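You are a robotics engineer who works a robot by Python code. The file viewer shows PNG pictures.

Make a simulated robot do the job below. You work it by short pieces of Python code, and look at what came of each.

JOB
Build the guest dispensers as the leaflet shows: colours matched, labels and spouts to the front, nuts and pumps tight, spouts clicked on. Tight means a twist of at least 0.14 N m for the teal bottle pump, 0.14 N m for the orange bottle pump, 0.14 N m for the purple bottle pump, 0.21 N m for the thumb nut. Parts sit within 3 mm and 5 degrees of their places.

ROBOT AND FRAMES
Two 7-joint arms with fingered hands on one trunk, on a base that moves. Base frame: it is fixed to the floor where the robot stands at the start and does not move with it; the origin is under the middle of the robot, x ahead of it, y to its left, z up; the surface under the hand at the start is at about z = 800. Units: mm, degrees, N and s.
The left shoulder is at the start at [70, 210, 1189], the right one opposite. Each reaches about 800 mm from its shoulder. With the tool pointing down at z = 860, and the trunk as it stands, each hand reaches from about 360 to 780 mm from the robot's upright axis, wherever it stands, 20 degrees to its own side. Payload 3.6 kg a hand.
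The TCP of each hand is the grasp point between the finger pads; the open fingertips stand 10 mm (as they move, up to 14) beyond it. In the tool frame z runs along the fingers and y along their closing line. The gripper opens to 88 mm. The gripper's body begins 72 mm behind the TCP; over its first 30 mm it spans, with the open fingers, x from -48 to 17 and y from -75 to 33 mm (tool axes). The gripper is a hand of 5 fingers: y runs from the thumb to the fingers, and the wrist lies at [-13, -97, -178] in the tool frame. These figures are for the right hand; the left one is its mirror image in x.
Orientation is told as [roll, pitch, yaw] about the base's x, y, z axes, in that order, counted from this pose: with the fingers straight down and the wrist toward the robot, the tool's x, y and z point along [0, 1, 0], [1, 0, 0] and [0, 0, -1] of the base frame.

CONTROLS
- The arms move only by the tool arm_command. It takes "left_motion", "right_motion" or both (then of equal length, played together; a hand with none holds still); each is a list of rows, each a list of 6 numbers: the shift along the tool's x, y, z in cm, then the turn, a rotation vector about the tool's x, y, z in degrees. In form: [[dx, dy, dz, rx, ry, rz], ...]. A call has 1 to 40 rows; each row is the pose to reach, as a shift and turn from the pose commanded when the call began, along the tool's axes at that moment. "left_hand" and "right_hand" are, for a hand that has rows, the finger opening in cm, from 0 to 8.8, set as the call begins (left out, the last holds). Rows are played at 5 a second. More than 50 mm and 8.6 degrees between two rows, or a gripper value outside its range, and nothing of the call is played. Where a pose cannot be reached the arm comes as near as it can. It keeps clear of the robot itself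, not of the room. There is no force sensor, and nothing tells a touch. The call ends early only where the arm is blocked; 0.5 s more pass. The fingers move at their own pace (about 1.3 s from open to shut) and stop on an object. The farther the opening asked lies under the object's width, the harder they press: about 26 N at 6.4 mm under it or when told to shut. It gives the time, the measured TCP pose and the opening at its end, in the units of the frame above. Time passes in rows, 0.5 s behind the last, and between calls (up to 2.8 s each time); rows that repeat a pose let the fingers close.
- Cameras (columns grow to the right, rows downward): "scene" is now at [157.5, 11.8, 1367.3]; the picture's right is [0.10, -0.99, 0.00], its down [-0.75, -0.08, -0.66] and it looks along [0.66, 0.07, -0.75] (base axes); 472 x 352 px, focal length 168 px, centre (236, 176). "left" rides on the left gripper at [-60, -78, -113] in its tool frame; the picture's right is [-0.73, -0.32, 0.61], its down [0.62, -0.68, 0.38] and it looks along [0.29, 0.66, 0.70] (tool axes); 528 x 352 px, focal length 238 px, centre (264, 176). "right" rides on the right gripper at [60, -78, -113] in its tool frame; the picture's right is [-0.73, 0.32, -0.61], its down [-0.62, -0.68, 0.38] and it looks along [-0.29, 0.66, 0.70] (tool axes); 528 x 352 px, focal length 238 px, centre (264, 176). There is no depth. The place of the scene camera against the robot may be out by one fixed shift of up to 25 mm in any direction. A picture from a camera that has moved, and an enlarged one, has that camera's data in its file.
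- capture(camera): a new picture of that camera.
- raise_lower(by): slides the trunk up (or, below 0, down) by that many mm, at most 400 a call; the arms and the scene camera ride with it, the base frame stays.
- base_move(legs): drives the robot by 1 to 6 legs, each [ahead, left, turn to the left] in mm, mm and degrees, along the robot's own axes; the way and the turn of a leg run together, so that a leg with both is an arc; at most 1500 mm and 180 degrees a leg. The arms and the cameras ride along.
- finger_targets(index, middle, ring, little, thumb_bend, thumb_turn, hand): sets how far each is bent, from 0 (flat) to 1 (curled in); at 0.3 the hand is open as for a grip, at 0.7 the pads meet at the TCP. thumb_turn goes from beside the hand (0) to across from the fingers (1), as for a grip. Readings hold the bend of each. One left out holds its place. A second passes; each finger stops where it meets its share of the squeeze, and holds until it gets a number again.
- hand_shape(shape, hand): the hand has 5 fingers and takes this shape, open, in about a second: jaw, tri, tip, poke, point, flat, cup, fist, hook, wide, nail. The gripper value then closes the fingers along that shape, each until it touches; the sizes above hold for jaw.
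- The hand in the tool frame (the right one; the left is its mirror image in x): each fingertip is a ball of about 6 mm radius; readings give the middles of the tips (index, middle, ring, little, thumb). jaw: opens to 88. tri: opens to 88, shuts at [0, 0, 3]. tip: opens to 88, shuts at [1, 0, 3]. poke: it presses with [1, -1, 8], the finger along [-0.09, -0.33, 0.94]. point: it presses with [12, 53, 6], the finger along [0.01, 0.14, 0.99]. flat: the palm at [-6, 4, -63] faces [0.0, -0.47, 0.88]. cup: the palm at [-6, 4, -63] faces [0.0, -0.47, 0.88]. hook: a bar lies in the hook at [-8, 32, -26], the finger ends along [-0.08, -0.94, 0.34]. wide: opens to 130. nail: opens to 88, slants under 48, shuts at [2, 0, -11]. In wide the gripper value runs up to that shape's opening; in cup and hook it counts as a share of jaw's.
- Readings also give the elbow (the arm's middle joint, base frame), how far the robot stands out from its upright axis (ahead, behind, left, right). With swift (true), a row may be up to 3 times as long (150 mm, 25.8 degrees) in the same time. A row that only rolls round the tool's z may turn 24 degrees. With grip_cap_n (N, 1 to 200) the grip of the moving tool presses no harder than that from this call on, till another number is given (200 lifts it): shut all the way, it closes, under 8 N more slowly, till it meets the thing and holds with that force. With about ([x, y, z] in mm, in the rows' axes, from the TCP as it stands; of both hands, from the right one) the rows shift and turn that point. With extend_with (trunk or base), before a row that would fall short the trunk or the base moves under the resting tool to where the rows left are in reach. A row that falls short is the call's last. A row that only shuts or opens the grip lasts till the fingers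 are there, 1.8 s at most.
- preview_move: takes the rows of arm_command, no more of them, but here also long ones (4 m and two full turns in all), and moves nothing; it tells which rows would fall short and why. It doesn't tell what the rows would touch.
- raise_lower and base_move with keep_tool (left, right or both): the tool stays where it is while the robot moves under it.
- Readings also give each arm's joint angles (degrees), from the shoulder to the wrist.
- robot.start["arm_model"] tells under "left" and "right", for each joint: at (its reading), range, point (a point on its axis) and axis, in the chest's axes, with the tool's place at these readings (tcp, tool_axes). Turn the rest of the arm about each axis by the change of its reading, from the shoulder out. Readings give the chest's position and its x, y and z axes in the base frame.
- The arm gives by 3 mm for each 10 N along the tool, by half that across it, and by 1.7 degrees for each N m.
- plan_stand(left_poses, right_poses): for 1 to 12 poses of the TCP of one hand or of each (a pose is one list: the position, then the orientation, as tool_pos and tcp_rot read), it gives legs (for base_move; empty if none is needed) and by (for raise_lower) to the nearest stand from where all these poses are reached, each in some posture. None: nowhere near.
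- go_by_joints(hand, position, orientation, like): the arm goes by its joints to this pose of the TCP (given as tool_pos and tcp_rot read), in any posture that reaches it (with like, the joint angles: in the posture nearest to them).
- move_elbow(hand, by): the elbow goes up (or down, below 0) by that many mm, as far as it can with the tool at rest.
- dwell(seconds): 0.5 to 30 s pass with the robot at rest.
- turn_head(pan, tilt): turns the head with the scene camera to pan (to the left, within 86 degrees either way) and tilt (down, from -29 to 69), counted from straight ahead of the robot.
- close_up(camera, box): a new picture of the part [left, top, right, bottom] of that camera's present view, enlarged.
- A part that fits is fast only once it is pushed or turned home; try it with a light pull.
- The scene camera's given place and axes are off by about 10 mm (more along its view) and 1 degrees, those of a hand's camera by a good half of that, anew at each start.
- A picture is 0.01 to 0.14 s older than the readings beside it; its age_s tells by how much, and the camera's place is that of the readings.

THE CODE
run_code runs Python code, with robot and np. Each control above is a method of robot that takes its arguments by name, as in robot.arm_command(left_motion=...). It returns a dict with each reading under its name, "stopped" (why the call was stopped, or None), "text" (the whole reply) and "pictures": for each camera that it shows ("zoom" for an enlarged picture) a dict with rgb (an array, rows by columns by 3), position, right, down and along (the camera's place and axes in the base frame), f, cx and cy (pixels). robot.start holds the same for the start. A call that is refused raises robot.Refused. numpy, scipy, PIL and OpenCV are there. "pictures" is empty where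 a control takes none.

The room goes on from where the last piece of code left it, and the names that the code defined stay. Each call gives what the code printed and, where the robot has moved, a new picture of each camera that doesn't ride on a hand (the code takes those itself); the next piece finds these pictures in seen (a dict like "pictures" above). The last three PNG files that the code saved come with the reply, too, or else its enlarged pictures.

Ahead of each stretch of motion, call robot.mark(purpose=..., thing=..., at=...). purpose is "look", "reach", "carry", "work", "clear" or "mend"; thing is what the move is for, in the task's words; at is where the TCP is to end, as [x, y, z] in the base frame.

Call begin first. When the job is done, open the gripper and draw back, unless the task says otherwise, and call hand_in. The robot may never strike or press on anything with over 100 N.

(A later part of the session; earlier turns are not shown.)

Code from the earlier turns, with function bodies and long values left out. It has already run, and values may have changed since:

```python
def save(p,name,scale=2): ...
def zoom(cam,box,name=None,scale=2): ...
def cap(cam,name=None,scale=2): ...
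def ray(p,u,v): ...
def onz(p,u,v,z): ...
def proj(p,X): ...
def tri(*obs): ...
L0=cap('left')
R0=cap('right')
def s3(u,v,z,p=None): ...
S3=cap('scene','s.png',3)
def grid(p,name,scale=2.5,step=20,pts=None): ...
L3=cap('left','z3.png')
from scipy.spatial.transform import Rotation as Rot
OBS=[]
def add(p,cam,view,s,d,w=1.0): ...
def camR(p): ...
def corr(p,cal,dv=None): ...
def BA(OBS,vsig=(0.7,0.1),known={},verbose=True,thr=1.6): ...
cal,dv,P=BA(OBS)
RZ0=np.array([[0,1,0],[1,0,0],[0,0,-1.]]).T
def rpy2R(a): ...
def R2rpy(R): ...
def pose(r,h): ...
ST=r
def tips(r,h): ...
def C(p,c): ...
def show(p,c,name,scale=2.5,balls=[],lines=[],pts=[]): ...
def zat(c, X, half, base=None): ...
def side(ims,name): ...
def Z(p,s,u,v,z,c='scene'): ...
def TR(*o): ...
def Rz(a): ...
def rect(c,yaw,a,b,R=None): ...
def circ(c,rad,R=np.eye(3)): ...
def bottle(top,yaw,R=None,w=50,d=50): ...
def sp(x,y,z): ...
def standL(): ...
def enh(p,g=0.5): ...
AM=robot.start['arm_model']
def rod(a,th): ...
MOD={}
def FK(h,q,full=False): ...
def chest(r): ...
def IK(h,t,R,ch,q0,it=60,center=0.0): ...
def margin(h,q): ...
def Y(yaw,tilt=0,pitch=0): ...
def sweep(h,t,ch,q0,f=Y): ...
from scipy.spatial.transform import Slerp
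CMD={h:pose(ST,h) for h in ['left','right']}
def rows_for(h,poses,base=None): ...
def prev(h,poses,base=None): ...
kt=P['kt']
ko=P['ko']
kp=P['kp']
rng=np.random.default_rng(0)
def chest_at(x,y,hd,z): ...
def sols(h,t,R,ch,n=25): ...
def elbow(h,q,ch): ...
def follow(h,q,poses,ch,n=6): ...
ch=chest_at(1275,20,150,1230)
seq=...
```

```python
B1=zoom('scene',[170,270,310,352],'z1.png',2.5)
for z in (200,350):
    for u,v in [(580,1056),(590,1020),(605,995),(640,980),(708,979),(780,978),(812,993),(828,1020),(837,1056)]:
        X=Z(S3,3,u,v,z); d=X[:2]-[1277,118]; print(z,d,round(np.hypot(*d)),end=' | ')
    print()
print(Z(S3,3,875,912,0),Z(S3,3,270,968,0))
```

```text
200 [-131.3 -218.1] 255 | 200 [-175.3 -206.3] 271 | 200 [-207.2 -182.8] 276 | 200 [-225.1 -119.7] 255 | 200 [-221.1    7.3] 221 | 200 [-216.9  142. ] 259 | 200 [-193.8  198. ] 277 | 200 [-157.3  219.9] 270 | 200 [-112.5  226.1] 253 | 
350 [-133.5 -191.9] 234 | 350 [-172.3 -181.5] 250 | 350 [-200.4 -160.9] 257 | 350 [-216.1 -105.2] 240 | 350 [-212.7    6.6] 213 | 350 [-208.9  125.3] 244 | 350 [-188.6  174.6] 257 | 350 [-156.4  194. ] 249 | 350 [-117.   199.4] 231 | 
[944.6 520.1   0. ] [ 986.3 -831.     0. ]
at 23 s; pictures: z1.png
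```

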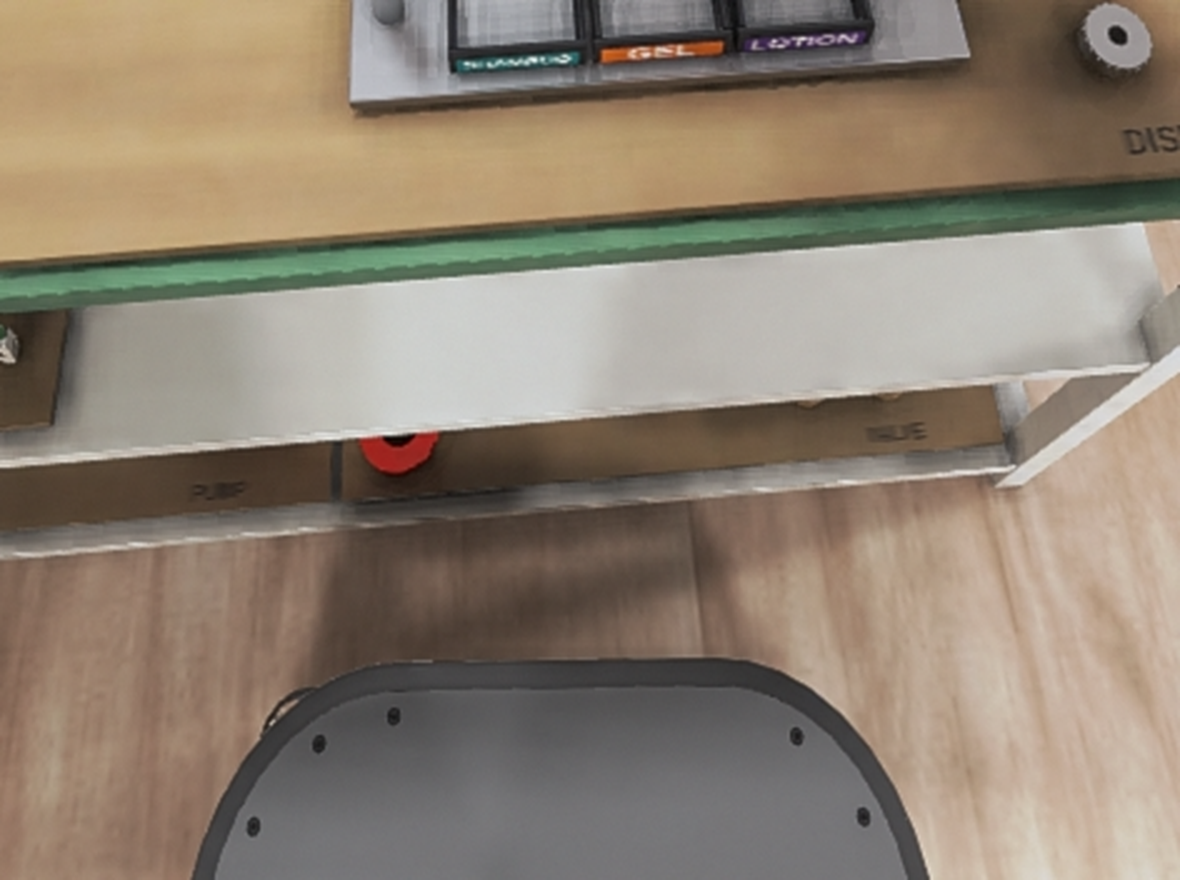

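```python
LOG=[]
def traj(h,wps,v=40,w=8,k=2.5,start=None):
    t0,R0_=start or CMD[h]; T=[0];Ps=[np.array(t0,float)];Rs=[R0_]
    for wp in wps:
        t,R=np.array(wp[0],float),wp[1]; vv=wp[2] if len(wp)>2 else v; ww=wp[3] if len(wp)>3 else w
        ang=np.degrees(Rot.from_matrix(Rs[-1].T@R).magnitude())
        T.append(T[-1]+max(np.linalg.norm(t-Ps[-1])/vv,ang/ww,1e-3));Ps.append(t);Rs.append(R)
    T=np.array(T);Ps=np.array(Ps); sl=Slerp(T,Rot.from_matrix(Rs)); n=int(np.ceil(T[-1]+k-1e-6)); out=[]
    for i in range(1,n+1):
        s=np.clip(i*(T[-1]+k)/n-np.linspace(0,k,11),0,T[-1])
        out.append((np.array([np.interp(s,T,Ps[:,j]).mean() for j in range(3)]),sl(s).mean().as_matrix()))
    out[-1]=(Ps[-1],Rs[-1]); return out
def brief(r,hs=('left','right')):
    s=f"t={r['time']} stopped={r['stopped']}"
    extra=[l for l in r['text'].split('\n') if l.split(':')[0] not in robot.start.keys()]
    for h in hs:
        t,R=pose(r,h); e=t-CMD[h][0]; er=np.degrees(Rot.from_matrix(R@CMD[h][1].T).as_rotvec())
        s+=f"\n {h}: {t} rpy {r[h+'_tcp_rot']} err {e} {np.round(er,2).tolist()} w={r[h+'_gripper_width']} q={np.round(r[h+'_joint angles']).astype(int).tolist()}"
    print(s,*extra,sep='\n ')
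def play(paths,grip={},cap_n=None,check=True,quiet=False,**kw):
    global ST
    n=max(len(p) for p in paths.values()); paths={h:list(p)+[p[-1]]*(n-len(p)) for h,p in paths.items()}
    for i in range(0,n,40):
        a={h+'_motion':rows_for(h,p[i:i+40]) for h,p in paths.items()}
        if check:
            tx=robot.preview_move(**a)['text']
            if 'would fall short' in tx: print('NOT PLAYED',i,tx); return None
        if i==0:
            a.update({h+'_hand':g/10 for h,g in grip.items()})
            if cap_n: a['grip_cap_n']=cap_n
        r=robot.arm_command(**a,**kw); ST=r
        for h,p in paths.items(): CMD[h]=p[min(i+40,n)-1]
        LOG.append((dict(CMD),{k:v for k,v in r.items() if k!='pictures'}))
        if r['stopped']: break
    if not quiet or r['stopped']: brief(r,tuple(paths))
    return r
def go(h,wps,grip=None,v=40,w=8,k=2.5,**kw):
    return play({h:traj(h,wps,v,w,k)},{h:grip} if grip is not None else {},**kw)
def hold(h,grip=None,n=1,**kw): return play({h:[CMD[h]]*n},{h:grip} if grip is not None else {},check=False,**kw)
def mark(p,thing,at): robot.mark(purpose=p,thing=thing,at=[float(x) for x in at])
up=lambda z: np.array([0,0,z],float)
print(prev('right',traj('right',[(kp+up(90),Y(235)),(kp+up(-10),Y(238))])))
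mark('reach','purple bottle',kp+up(-10))
r=robot.hand_shape(shape='tri',hand='right'); ST=r
print(r['right_fingertips'],r['right_bend'],r['right_gripper_width'])
```

```text
every row is in reach
right fingertips at the last pose, as now bent (base frame): [[771.0, -38.0, 944.0], [759.0, -31.0, 943.0], [747.0, -24.0, 946.0], [737.0, -15.0, 962.0], [819.0, 49.0, 945.0]]
[[7.4, 48.4, 1.7], [-6.7, 50.3, 2.8], [-20.5, -5.8, -42.5], [-30.7, -7.3, -45.3], [0.6, -50.1, 1.3]] [0.31, 0.3, 0.92, 0.92, 0.3, 0.97] 86.2
at 24 s; pictures: scene
```

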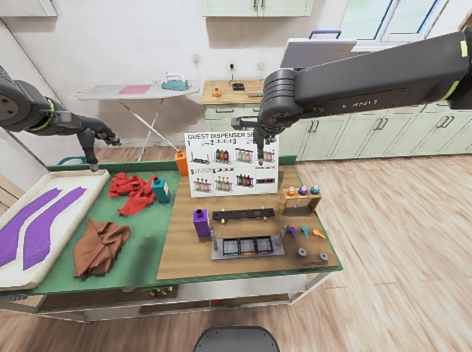

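```python
go('right',[(kp+up(110),Y(228)),(kp+up(35),Y(235),25)],grip=50)
print(ST['right_fingertips'])
R4=cap('right'); 
show(R4,'right','z1.png',lines=bottle(kp,96)+standL(),balls=[(x,6) for x in tips(ST,'right')])
R4a=zat('right',kp,70,R4); show(R4a,'right','z2.png',lines=bottle(kp,96))
```

```text
t=27.1 stopped=None
 right: [790.8   5.  991.3] rpy [-0.3, -0.1, -125.1] err [-1.1 -0.2  1.4] [0.09, 0.3, -0.1] w=49.9 q=[94, 6, -117, 92, -116, 34, -132]
 right joints allow a turn about the tool's z of: [90.0, -10.0]
[[6.7, 30.9, 2.8], [-7.0, 31.2, 2.6], [-21.3, -6.9, -46.1], [-31.1, -7.4, -51.5], [0.2, -30.6, 1.9]]
at 27 s; pictures: scene, z1.png, z2.png
```

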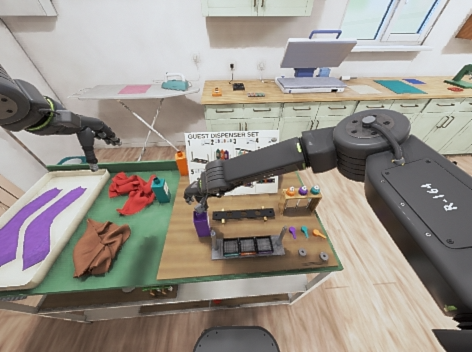

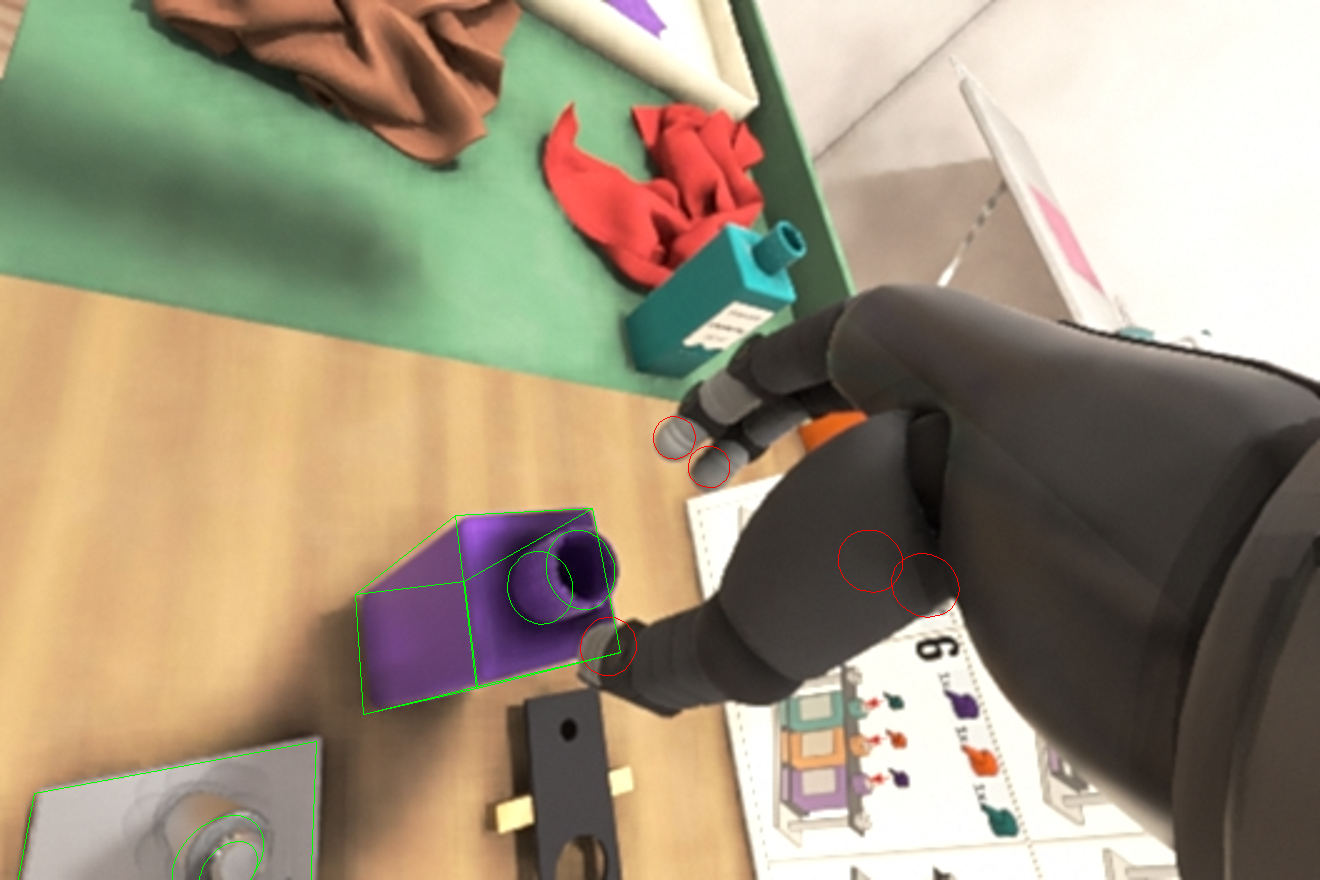

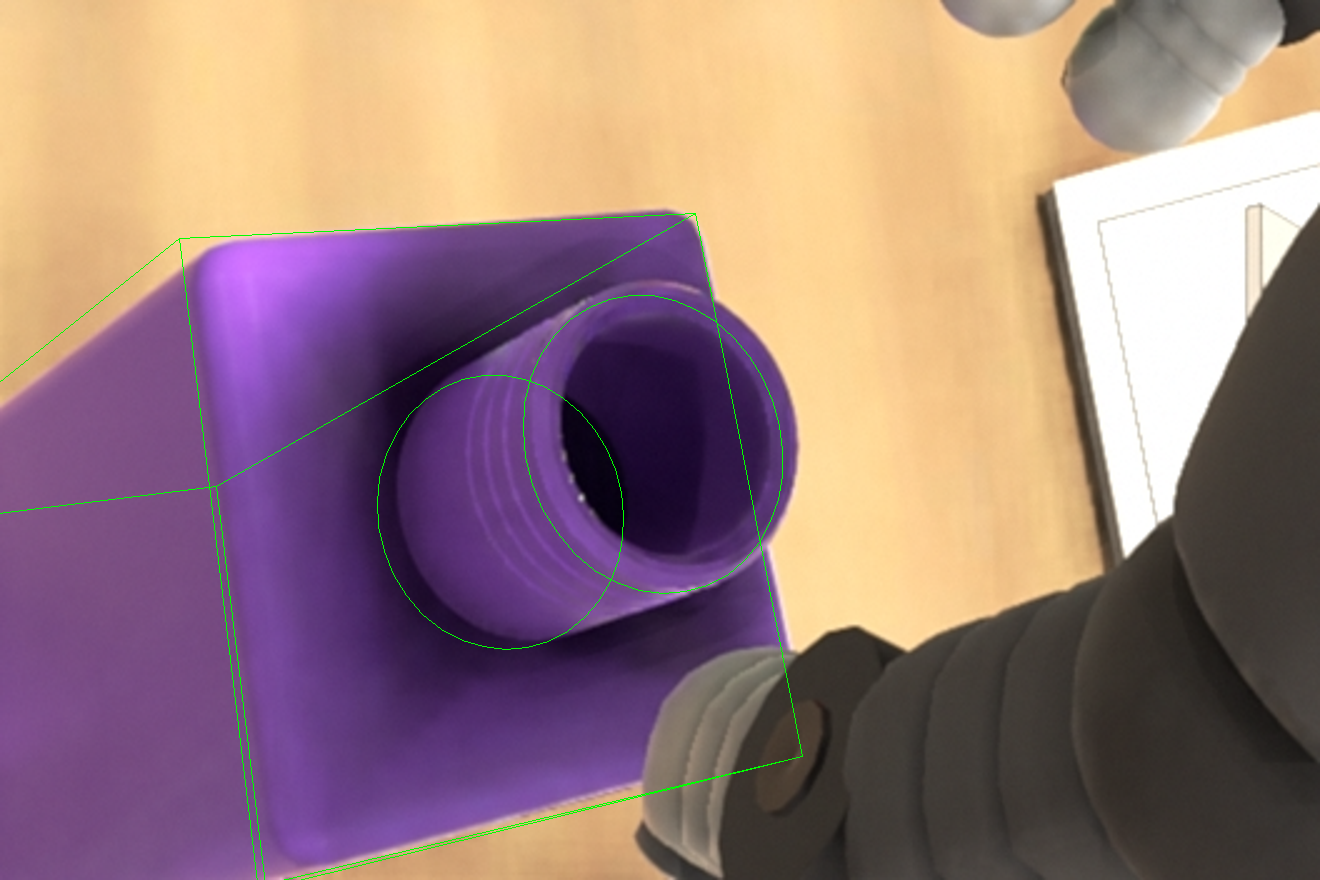

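```python
MC={'right':np.array([[-0.7265,-0.6235,-0.2889],[0.3241,-0.6816,0.656],[-0.606,0.3829,0.6972]]),}
MC['left']=np.array([[-0.7265,0.6235,0.2889],[-0.3241,-0.6816,0.656],[0.606,0.3829,0.6972]])
OFF={'right':np.array([60,-78,-113.]),'left':np.array([-60,-78,-113.])}
def toolof(p,h):
    R=camR(p)@MC[h].T; return np.array(p['position'])-R@OFF[h],R
for p,h,r_ in [(R4,'right',ST),(R0,'right',robot.start),(L0,'left',robot.start),(L3,'left',ST)]:
    t,R=toolof(p,h); t2,R2=pose(r_,h); print(h,R.T@(t-t2),np.round(np.degrees(Rot.from_matrix(R2.T@R).as_rotvec()),2).tolist())
r=robot.capture(camera='right'); print(r.keys()); print(r['pictures']['right']['position'],r.get('right_tool_pos'))
T5=zat('right',tips(ST,'right')[[0,1]].mean(0),45,R4); show(T5,'right','z1.png',balls=[(x,6) for x in tips(ST,'right')])
S4=cap('scene'); T6=zat('scene',kp+up(20),25,S4); show(T6,'scene','z2.png',balls=[(x,6) for x in tips(ST,'right')],lines=bottle(kp,96))
L4=cap('left'); T7=zat('left',kp+up(20),70,L4); show(T7,'left','z3.png',balls=[(x,6) for x in tips(ST,'right')],lines=bottle(kp,96))
```

```text
right [-0.2  0.3  0.2] [-0.12, 0.07, 0.06]
right [-0.7  1.  -0. ] [-0.15, -0.25, 0.12]
left [1.4 1.3 0.1] [-0.02, 0.09, -0.03]
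left [-0.1  1.7  2.1] [0.04, 0.02, -0.19]
dict_keys(['stopped', 'text', 'taken', 'pictures'])
[ 885.1   34.2 1103.5] None
at 27 s; pictures: z1.png, z2.png, z3.png
```

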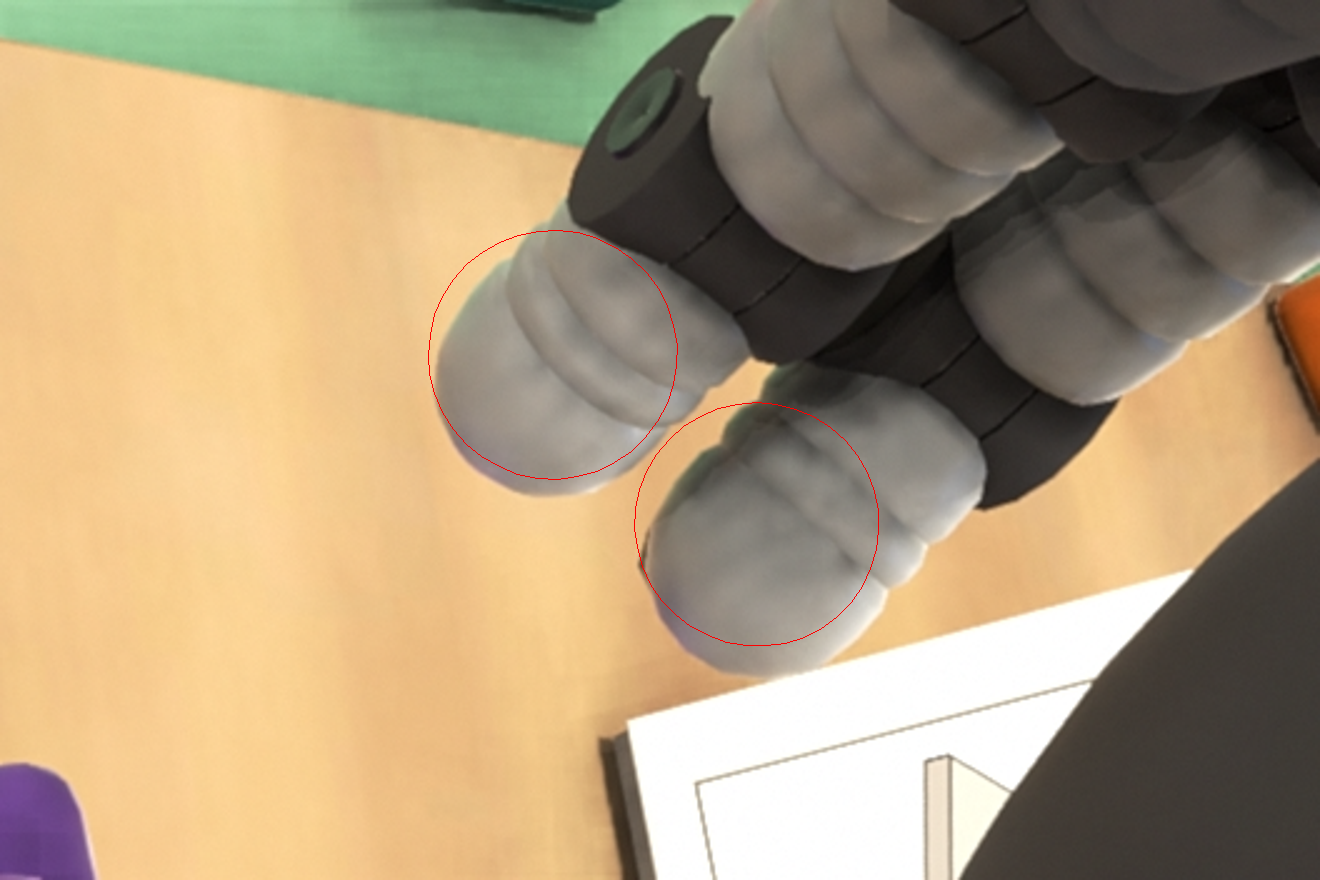

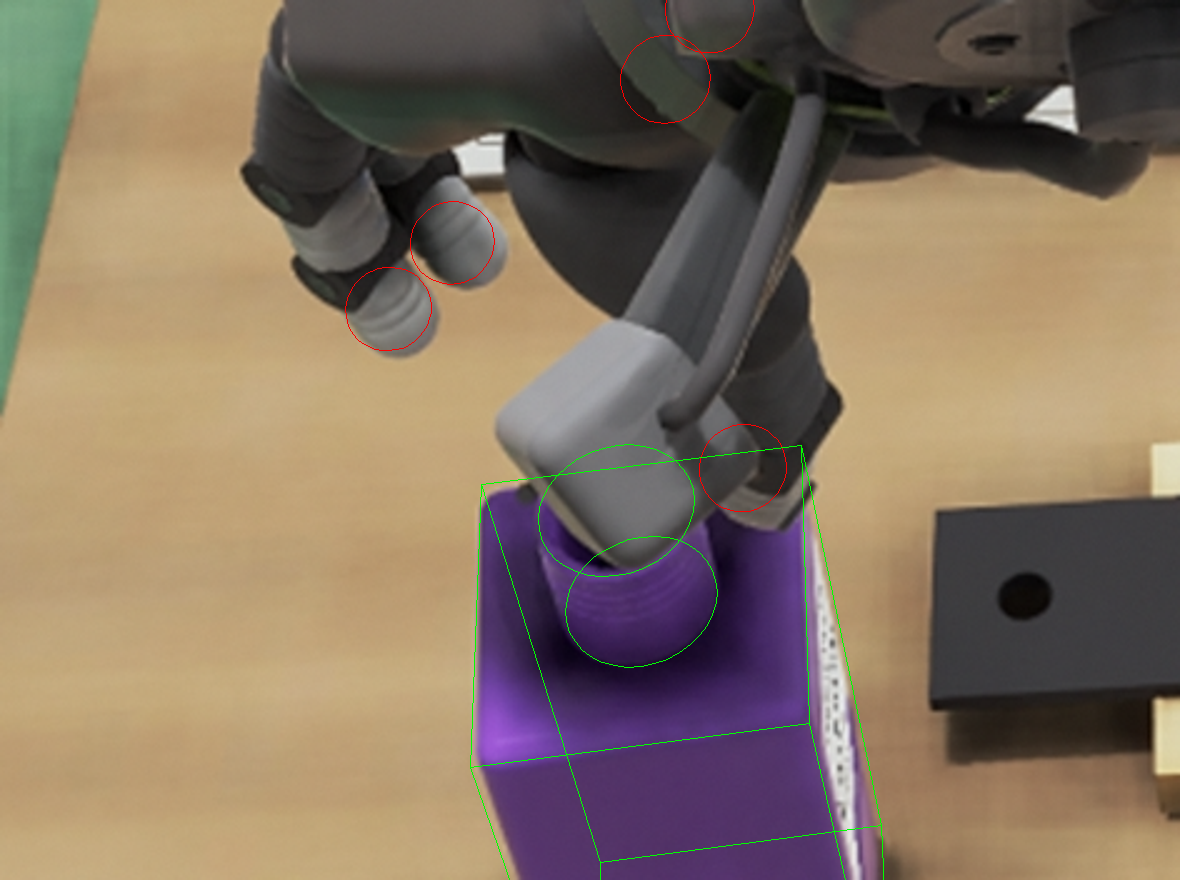

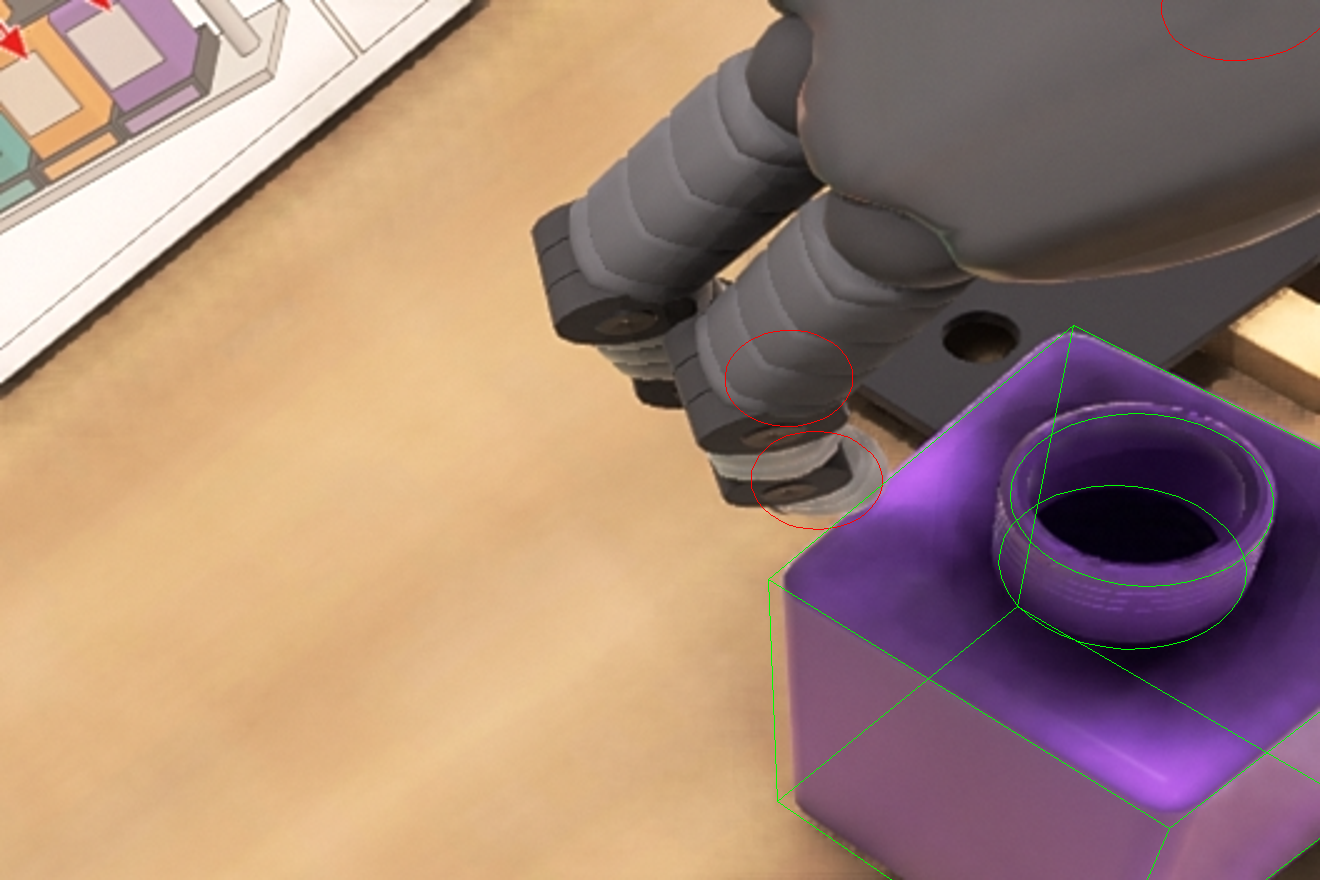

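```python
KN={}
def tipsC(p,h,r):
    t,R=toolof(p,h); return t+np.array(r[h+'_fingertips'])@R.T
tp=tipsC(R4,'right',ST); KN['i4']=tp[0];KN['m4']=tp[1]
add(T5,'right','r4',2.5,dict(i4=(553,378),m4=(767,560)),w=0.12)
add(T6,'scene','v4',2.5,dict(i4=(396,314),m4=(465,247)),w=0.3)
add(T6,'scene','v4',2.5,dict(hL=(1026,596)))
add(R4a,'right','r4',2.5,dict(kp=(664,437)),w=0.5)
add(R4,'right','r4',2.5,dict(kt=(791,239),hL=(569,729),PL=(239,862),cBL=(321,737),cFL=(34,792)))
add(T7,'left','l4',2.5,dict(kp=(1140,490),hL=(981,337)),w=0.5)
CAL,dv,P=BA(OBS,vsig=(0.4,0.06),known=KN)
for n in P: print(n,P[n],end='; ')
print(toolof(R4,'right')[0]-CMD['right'][0])
```

```text
rms 0.32273955231035306 cost 29.79295543800148
scene [-0.17, 0.63, 8.0, 0.3, 0.57, 0.53, 20.34, -2.96, -3.78]
left [-0.3, 2.09, -7.02, 0.51, -0.5, 0.54]
right [0.96, 3.27, -2.79, 0.14, -0.3, -0.41]
sd [1.32, 5.07, 5.61, 0.07, 0.1, 0.1, 0.76, 0.68, 7.32, 2.25, 2.01, 1.88, 0.22, 0.23, 0.21, 0.76, 0.82, 1.21, 0.15, 0.13, 0.12] [0.9 1.  1. ]
l0 [0.06, -0.15, 0.07, -0.02, -0.02, -0.02]
l3 [0.02, 0.0, 0.01, 0.01, -0.01, 0.01]
l4 [0.06, -0.16, -0.06, -0.03, -0.01, 0.01]
r0 [-0.04, -0.05, 0.03, 0.0, 0.0, 0.0]
r3 [-0.13, 0.03, -0.0, 0.01, 0.02, -0.0]
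r4 [0.11, 0.05, -0.03, 0.02, -0.01, 0.0]
v0 [-0.04, -0.1, 0.11, -0.03, -0.0, -0.02]
v2 [0.16, 0.04, -0.0, -0.0, -0.05, 0.02]
v3 [-0.08, 0.06, -0.14, 0.02, -0.0, 0.0]
v4 [-0.01, -0.0, 0.03, 0.0, 0.0, -0.0]
i4 [778.2 -24.2 988.3]; m4 [766.8 -16.6 988.6]; PL [870.3  56.3 961.9]; PR [864.7 292.6 961.4]; bFR [944.4 496.9 811. ]; cBL [833.4  38.8 824.7]; cBR [826.7 307.6 823.5]; cFL [909.4  41.3 823.6]; cFR [902.1 310.1 823.1]; h1 [729.4 108.9 830.8]; h2 [727.8 170.9 830.5]; h3 [726.2 233.  830. ]; hL [730.6  52.8 831. ]; hR [724.6 289.3 831.2]; ko [ 437.7 -133.5  955.9]; kp [792.1   4.5 956.5]; kt [ 611.4 -202.1  944. ]; nA [897.7 375.9 828.4]; nB [915.9 449.7 828. ]; rBL [678.4 335.  927.6]; rBR [675.2 484.4 927.8]; rFL [728.4 336.4 927.9]; rFR [724.2 485.9 928.1]; so [824.2 456.2 827.9]; sp [807.6 363.4 827.8]; st [806.2 413.6 827.5]; uo [702.8 360.1 966.3]; up [701.4 410.3 966. ]; ut [700.  460.4 966. ]; [-1.4 -0.3  1.1]
at 27 s; pictures: none, as the robot has not moved
```

```python
def sync(h,p=None):
    p=p or cap(h); t,R=toolof(p,h); d=t-CMD[h][0]; CMD[h]=(t,R); return d
sync('right',R4)
kp=P['kp'];kt=P['kt'];ko=P['ko']
SC=(P['PL']+P['PR'])/2; SC[2]=0; SY=float(np.degrees(np.arctan2(P['PL'][0]-P['PR'][0],P['PR'][1]-P['PL'][1])))*0.5+0.5*1.55; print(SC,SY)
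go('right',[(kp+up(-10),Y(235))],v=15,k=2)
hold('right',grip=0,cap_n=20)
print(ST['right_fingertips'])
R5=cap('right'); print(toolof(R5,'right')[0]-CMD['right'][0])
show(zat('right',kp+up(-30),110,R5),'right','z1.png',lines=bottle(kp,96),balls=[(x,6) for x in tipsC(R5,'right',ST)])
show(zat('scene',kp+up(-60),35),'scene','z2.png',lines=bottle(kp,96))
```

```text
[867.5 174.4   0. ] 1.4557539882761774
t=29.4 stopped=None
 right: [792.6   6.3 947.3] rpy [0.2, 0.1, -124.7] err [0.5 1.8 0.8] [-0.03, -0.22, 0.3] w=49.9 q=[89, 5, -118, 88, -121, 31, -131]
 right joints allow a turn about the tool's z of: [90.0, -10.0]
t=31.6 stopped=None
 right: [792.8   6.3 947.3] rpy [0.2, 0.1, -124.7] err [0.7 1.8 0.8] [-0.03, -0.22, 0.3] w=14.7 q=[89, 5, -118, 88, -121, 31, -131]
 right joints allow a turn about the tool's z of: [90.0, -10.0]
[[6.3, 12.0, 3.2], [-8.9, 13.0, 3.0], [-21.3, -5.4, -50.5], [-30.0, -6.2, -55.5], [0.9, -15.4, 2.2]]
[0.4 1.9 0.5]
at 32 s; pictures: scene, z1.png, z2.png
```

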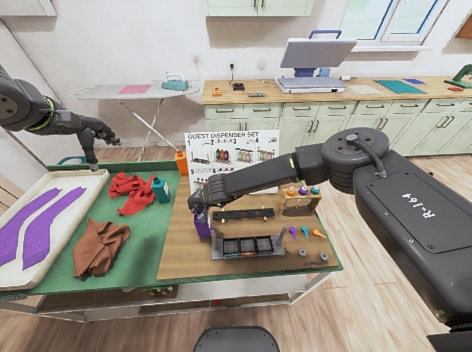

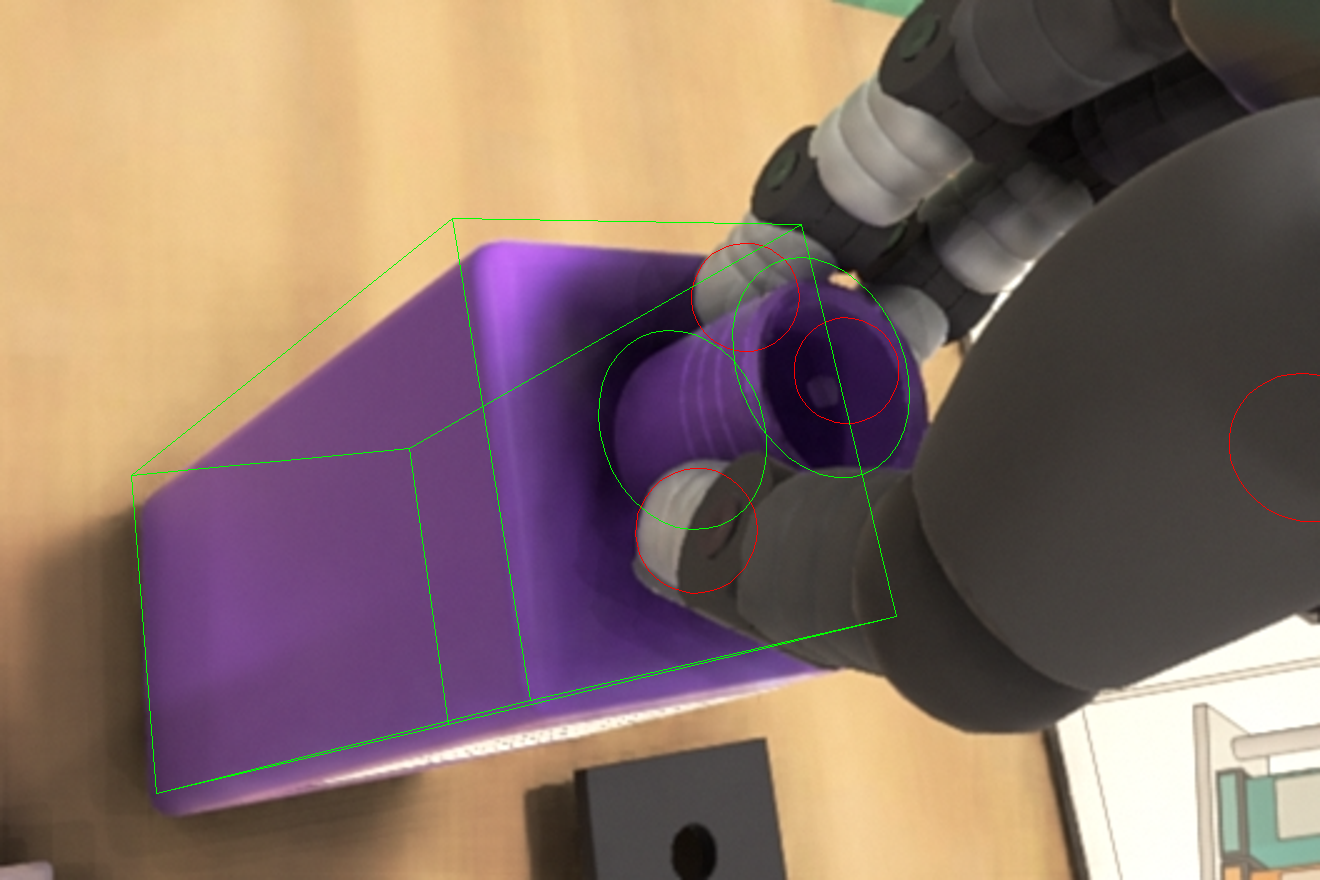

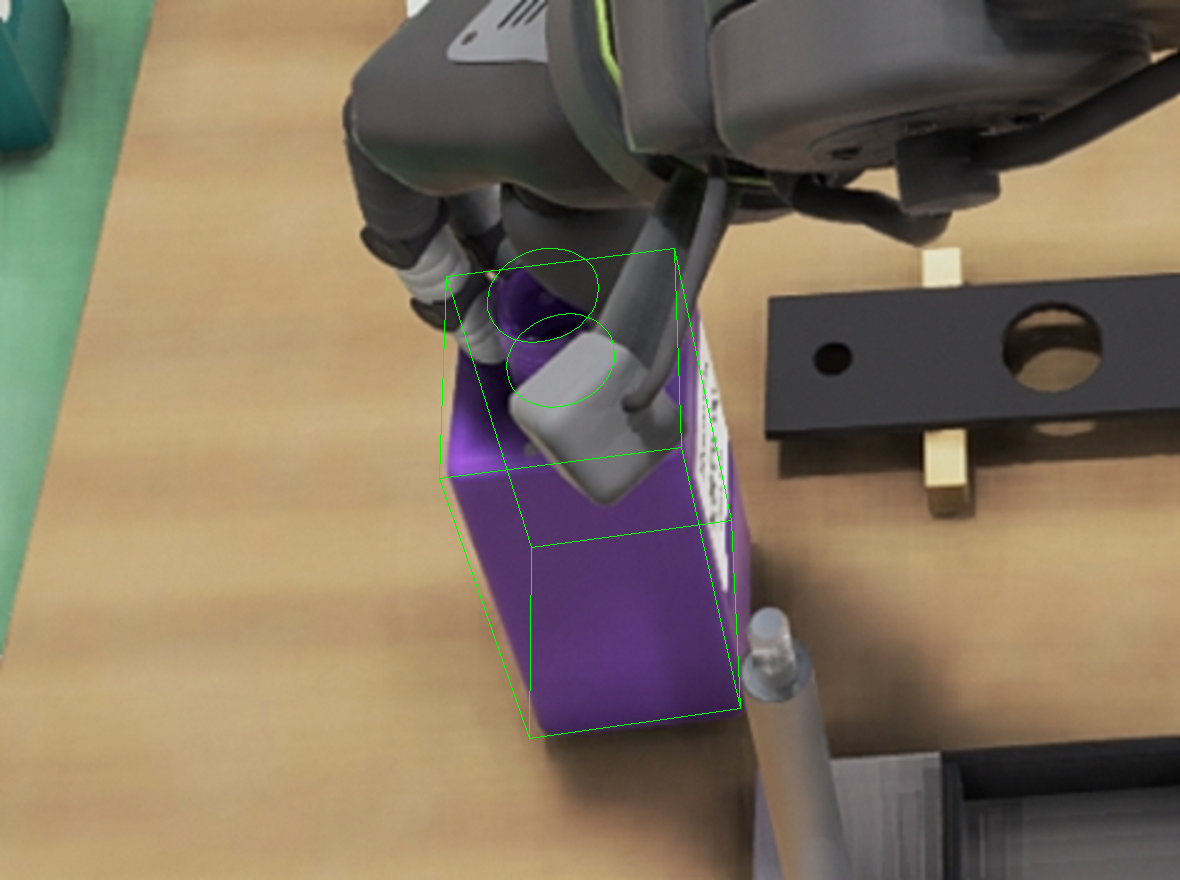

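```python
print('hL',proj(C(zat('right',kp+up(-30),110,R5),'right'),P['hL'])*2.5)
mark('carry','purple bottle',sp(0,62,958))
t=CMD['right'][0]
go('right',[(t+up(60),Y(235),25),(np.array([790,150,1012]),Y(185)),(sp(-10,62,1005),Y(146)),(sp(0,62,993),Y(144),15)],v=35)
R6=cap('right'); S6=cap('scene'); print(toolof(R6,'right')[0]-CMD['right'][0],ST['right_fingertips'])
def standL():
    L=[rect(sp(0,0,823.5),SY,75,269)]
    for y in (-62,0,62): L+= [rect(sp(0,y,844),SY,58,58),rect(sp(0,y,823.5),SY,51.5,51.5)]
    for y in (-118,118): L+=[circ(sp(0,y,944.5),7),circ(sp(0,y,961.6),4)]
    return L
bt=sp(0,62,1003)
A1=zat('right',bt+up(-80),130,R6); show(A1,'right','z1.png',lines=bottle(bt,1.5)+standL())
A2=zat('scene',bt+up(-90),38,S6); show(A2,'scene','z2.png',lines=bottle(bt,1.5)+standL())
```

```text
hL [683.7 849.8]
t=35.9 stopped=None
 right: [867.7 238.9 992.3] rpy [-0.1, 0.1, 144.2] err [ 1.8  2.5 -0.7] [0.02, -0.14, 0.2] w=0.0 q=[109, 17, -134, 128, -122, 80, -29]
 right joints allow a turn about the tool's z of: [240.0, -90.0]
[-0.4  2.1 -0.7] [[6.5, 0.0, 2.8], [-6.9, 1.2, 3.0], [-21.1, -5.2, -51.8], [-29.8, -7.1, -56.1], [0.3, 1.4, 0.8]]
at 37 s; pictures: scene, z1.png, z2.png
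```

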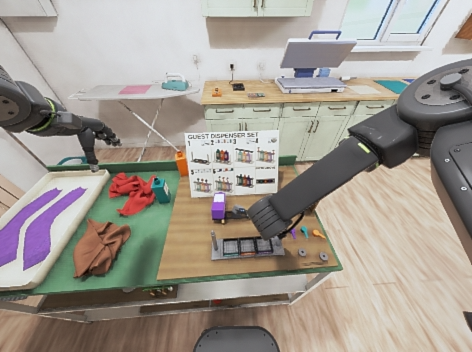

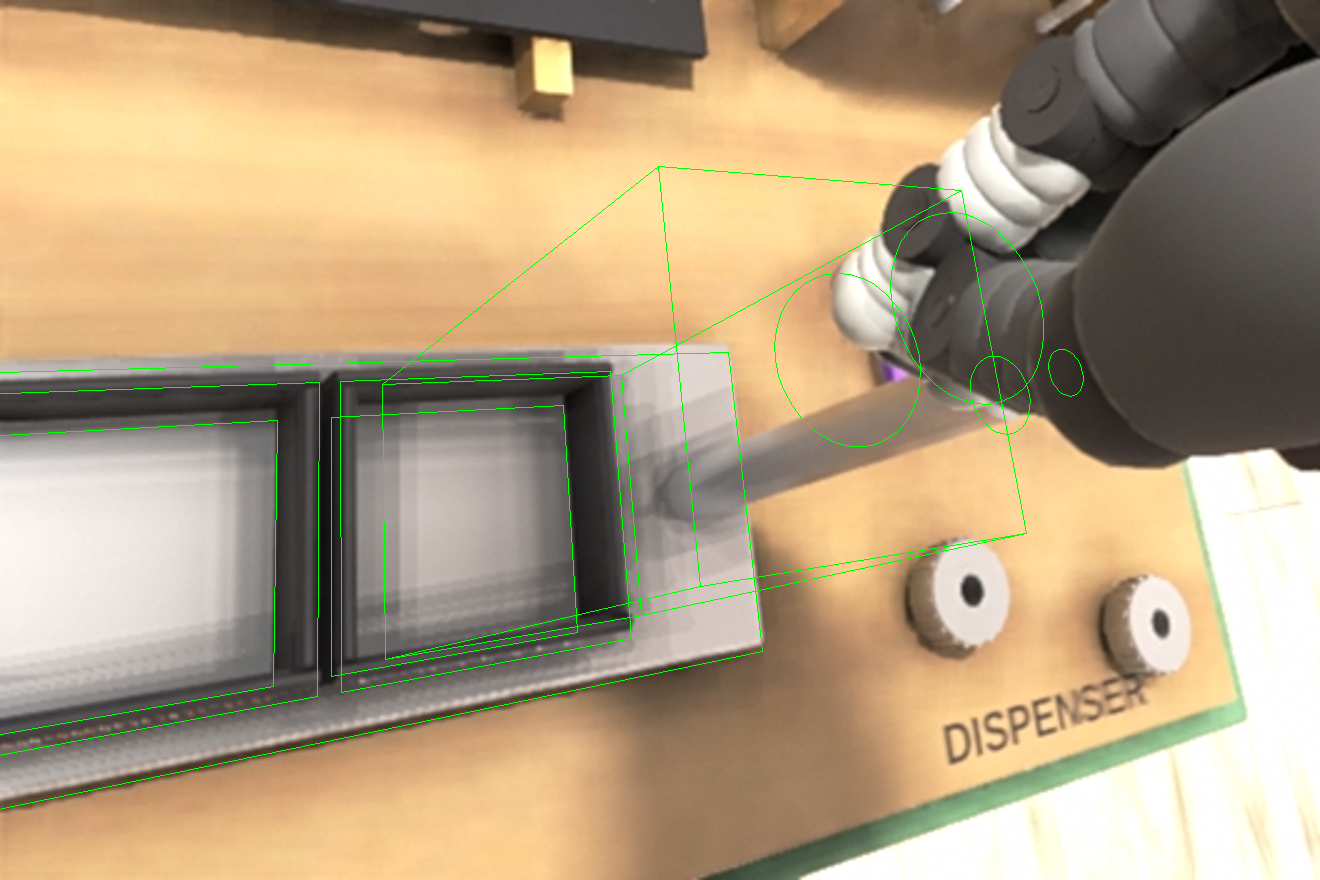

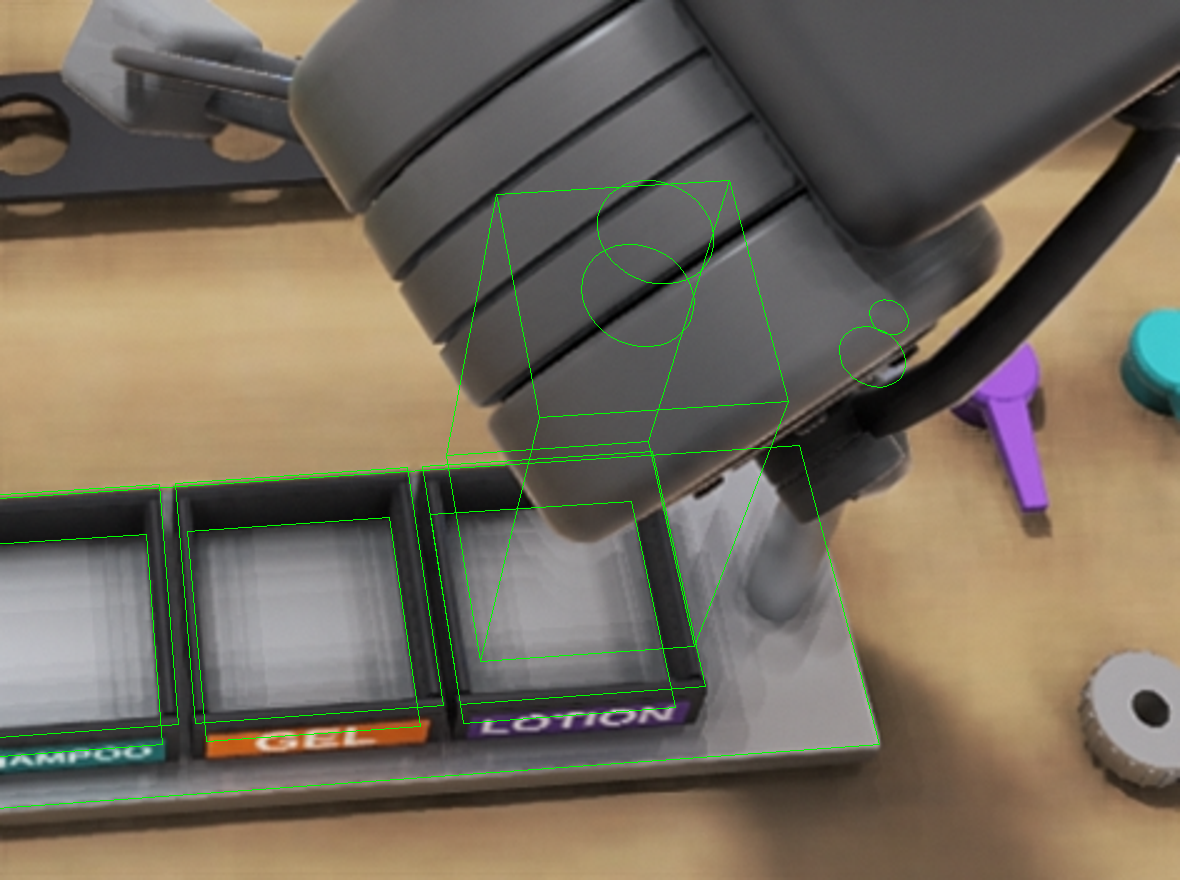

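```python
def barL(c=None,yaw=None,R=None):
    if c is None: c=(P['hL']+P['hR'])/2; yaw=1.45
    R=Rz(yaw) if R is None else R
    return [rect(c,0,37,266,R)]+[circ(c+R@[0,y,0],13 if abs(y)<100 else 4.6,R) for y in (-118,-62,0,62,118)]
A3=zoom('scene',[190,180,260,232]); show(A3,'scene','z1.png',lines=barL())
show(R6,'right','z2.png',lines=barL())
L6=cap('left'); A4=zoom('left',[380,80,528,220]); show(A4,'left','z3.png',lines=barL())
```

```text
at 40 s; pictures: z1.png, z2.png, z3.png
```

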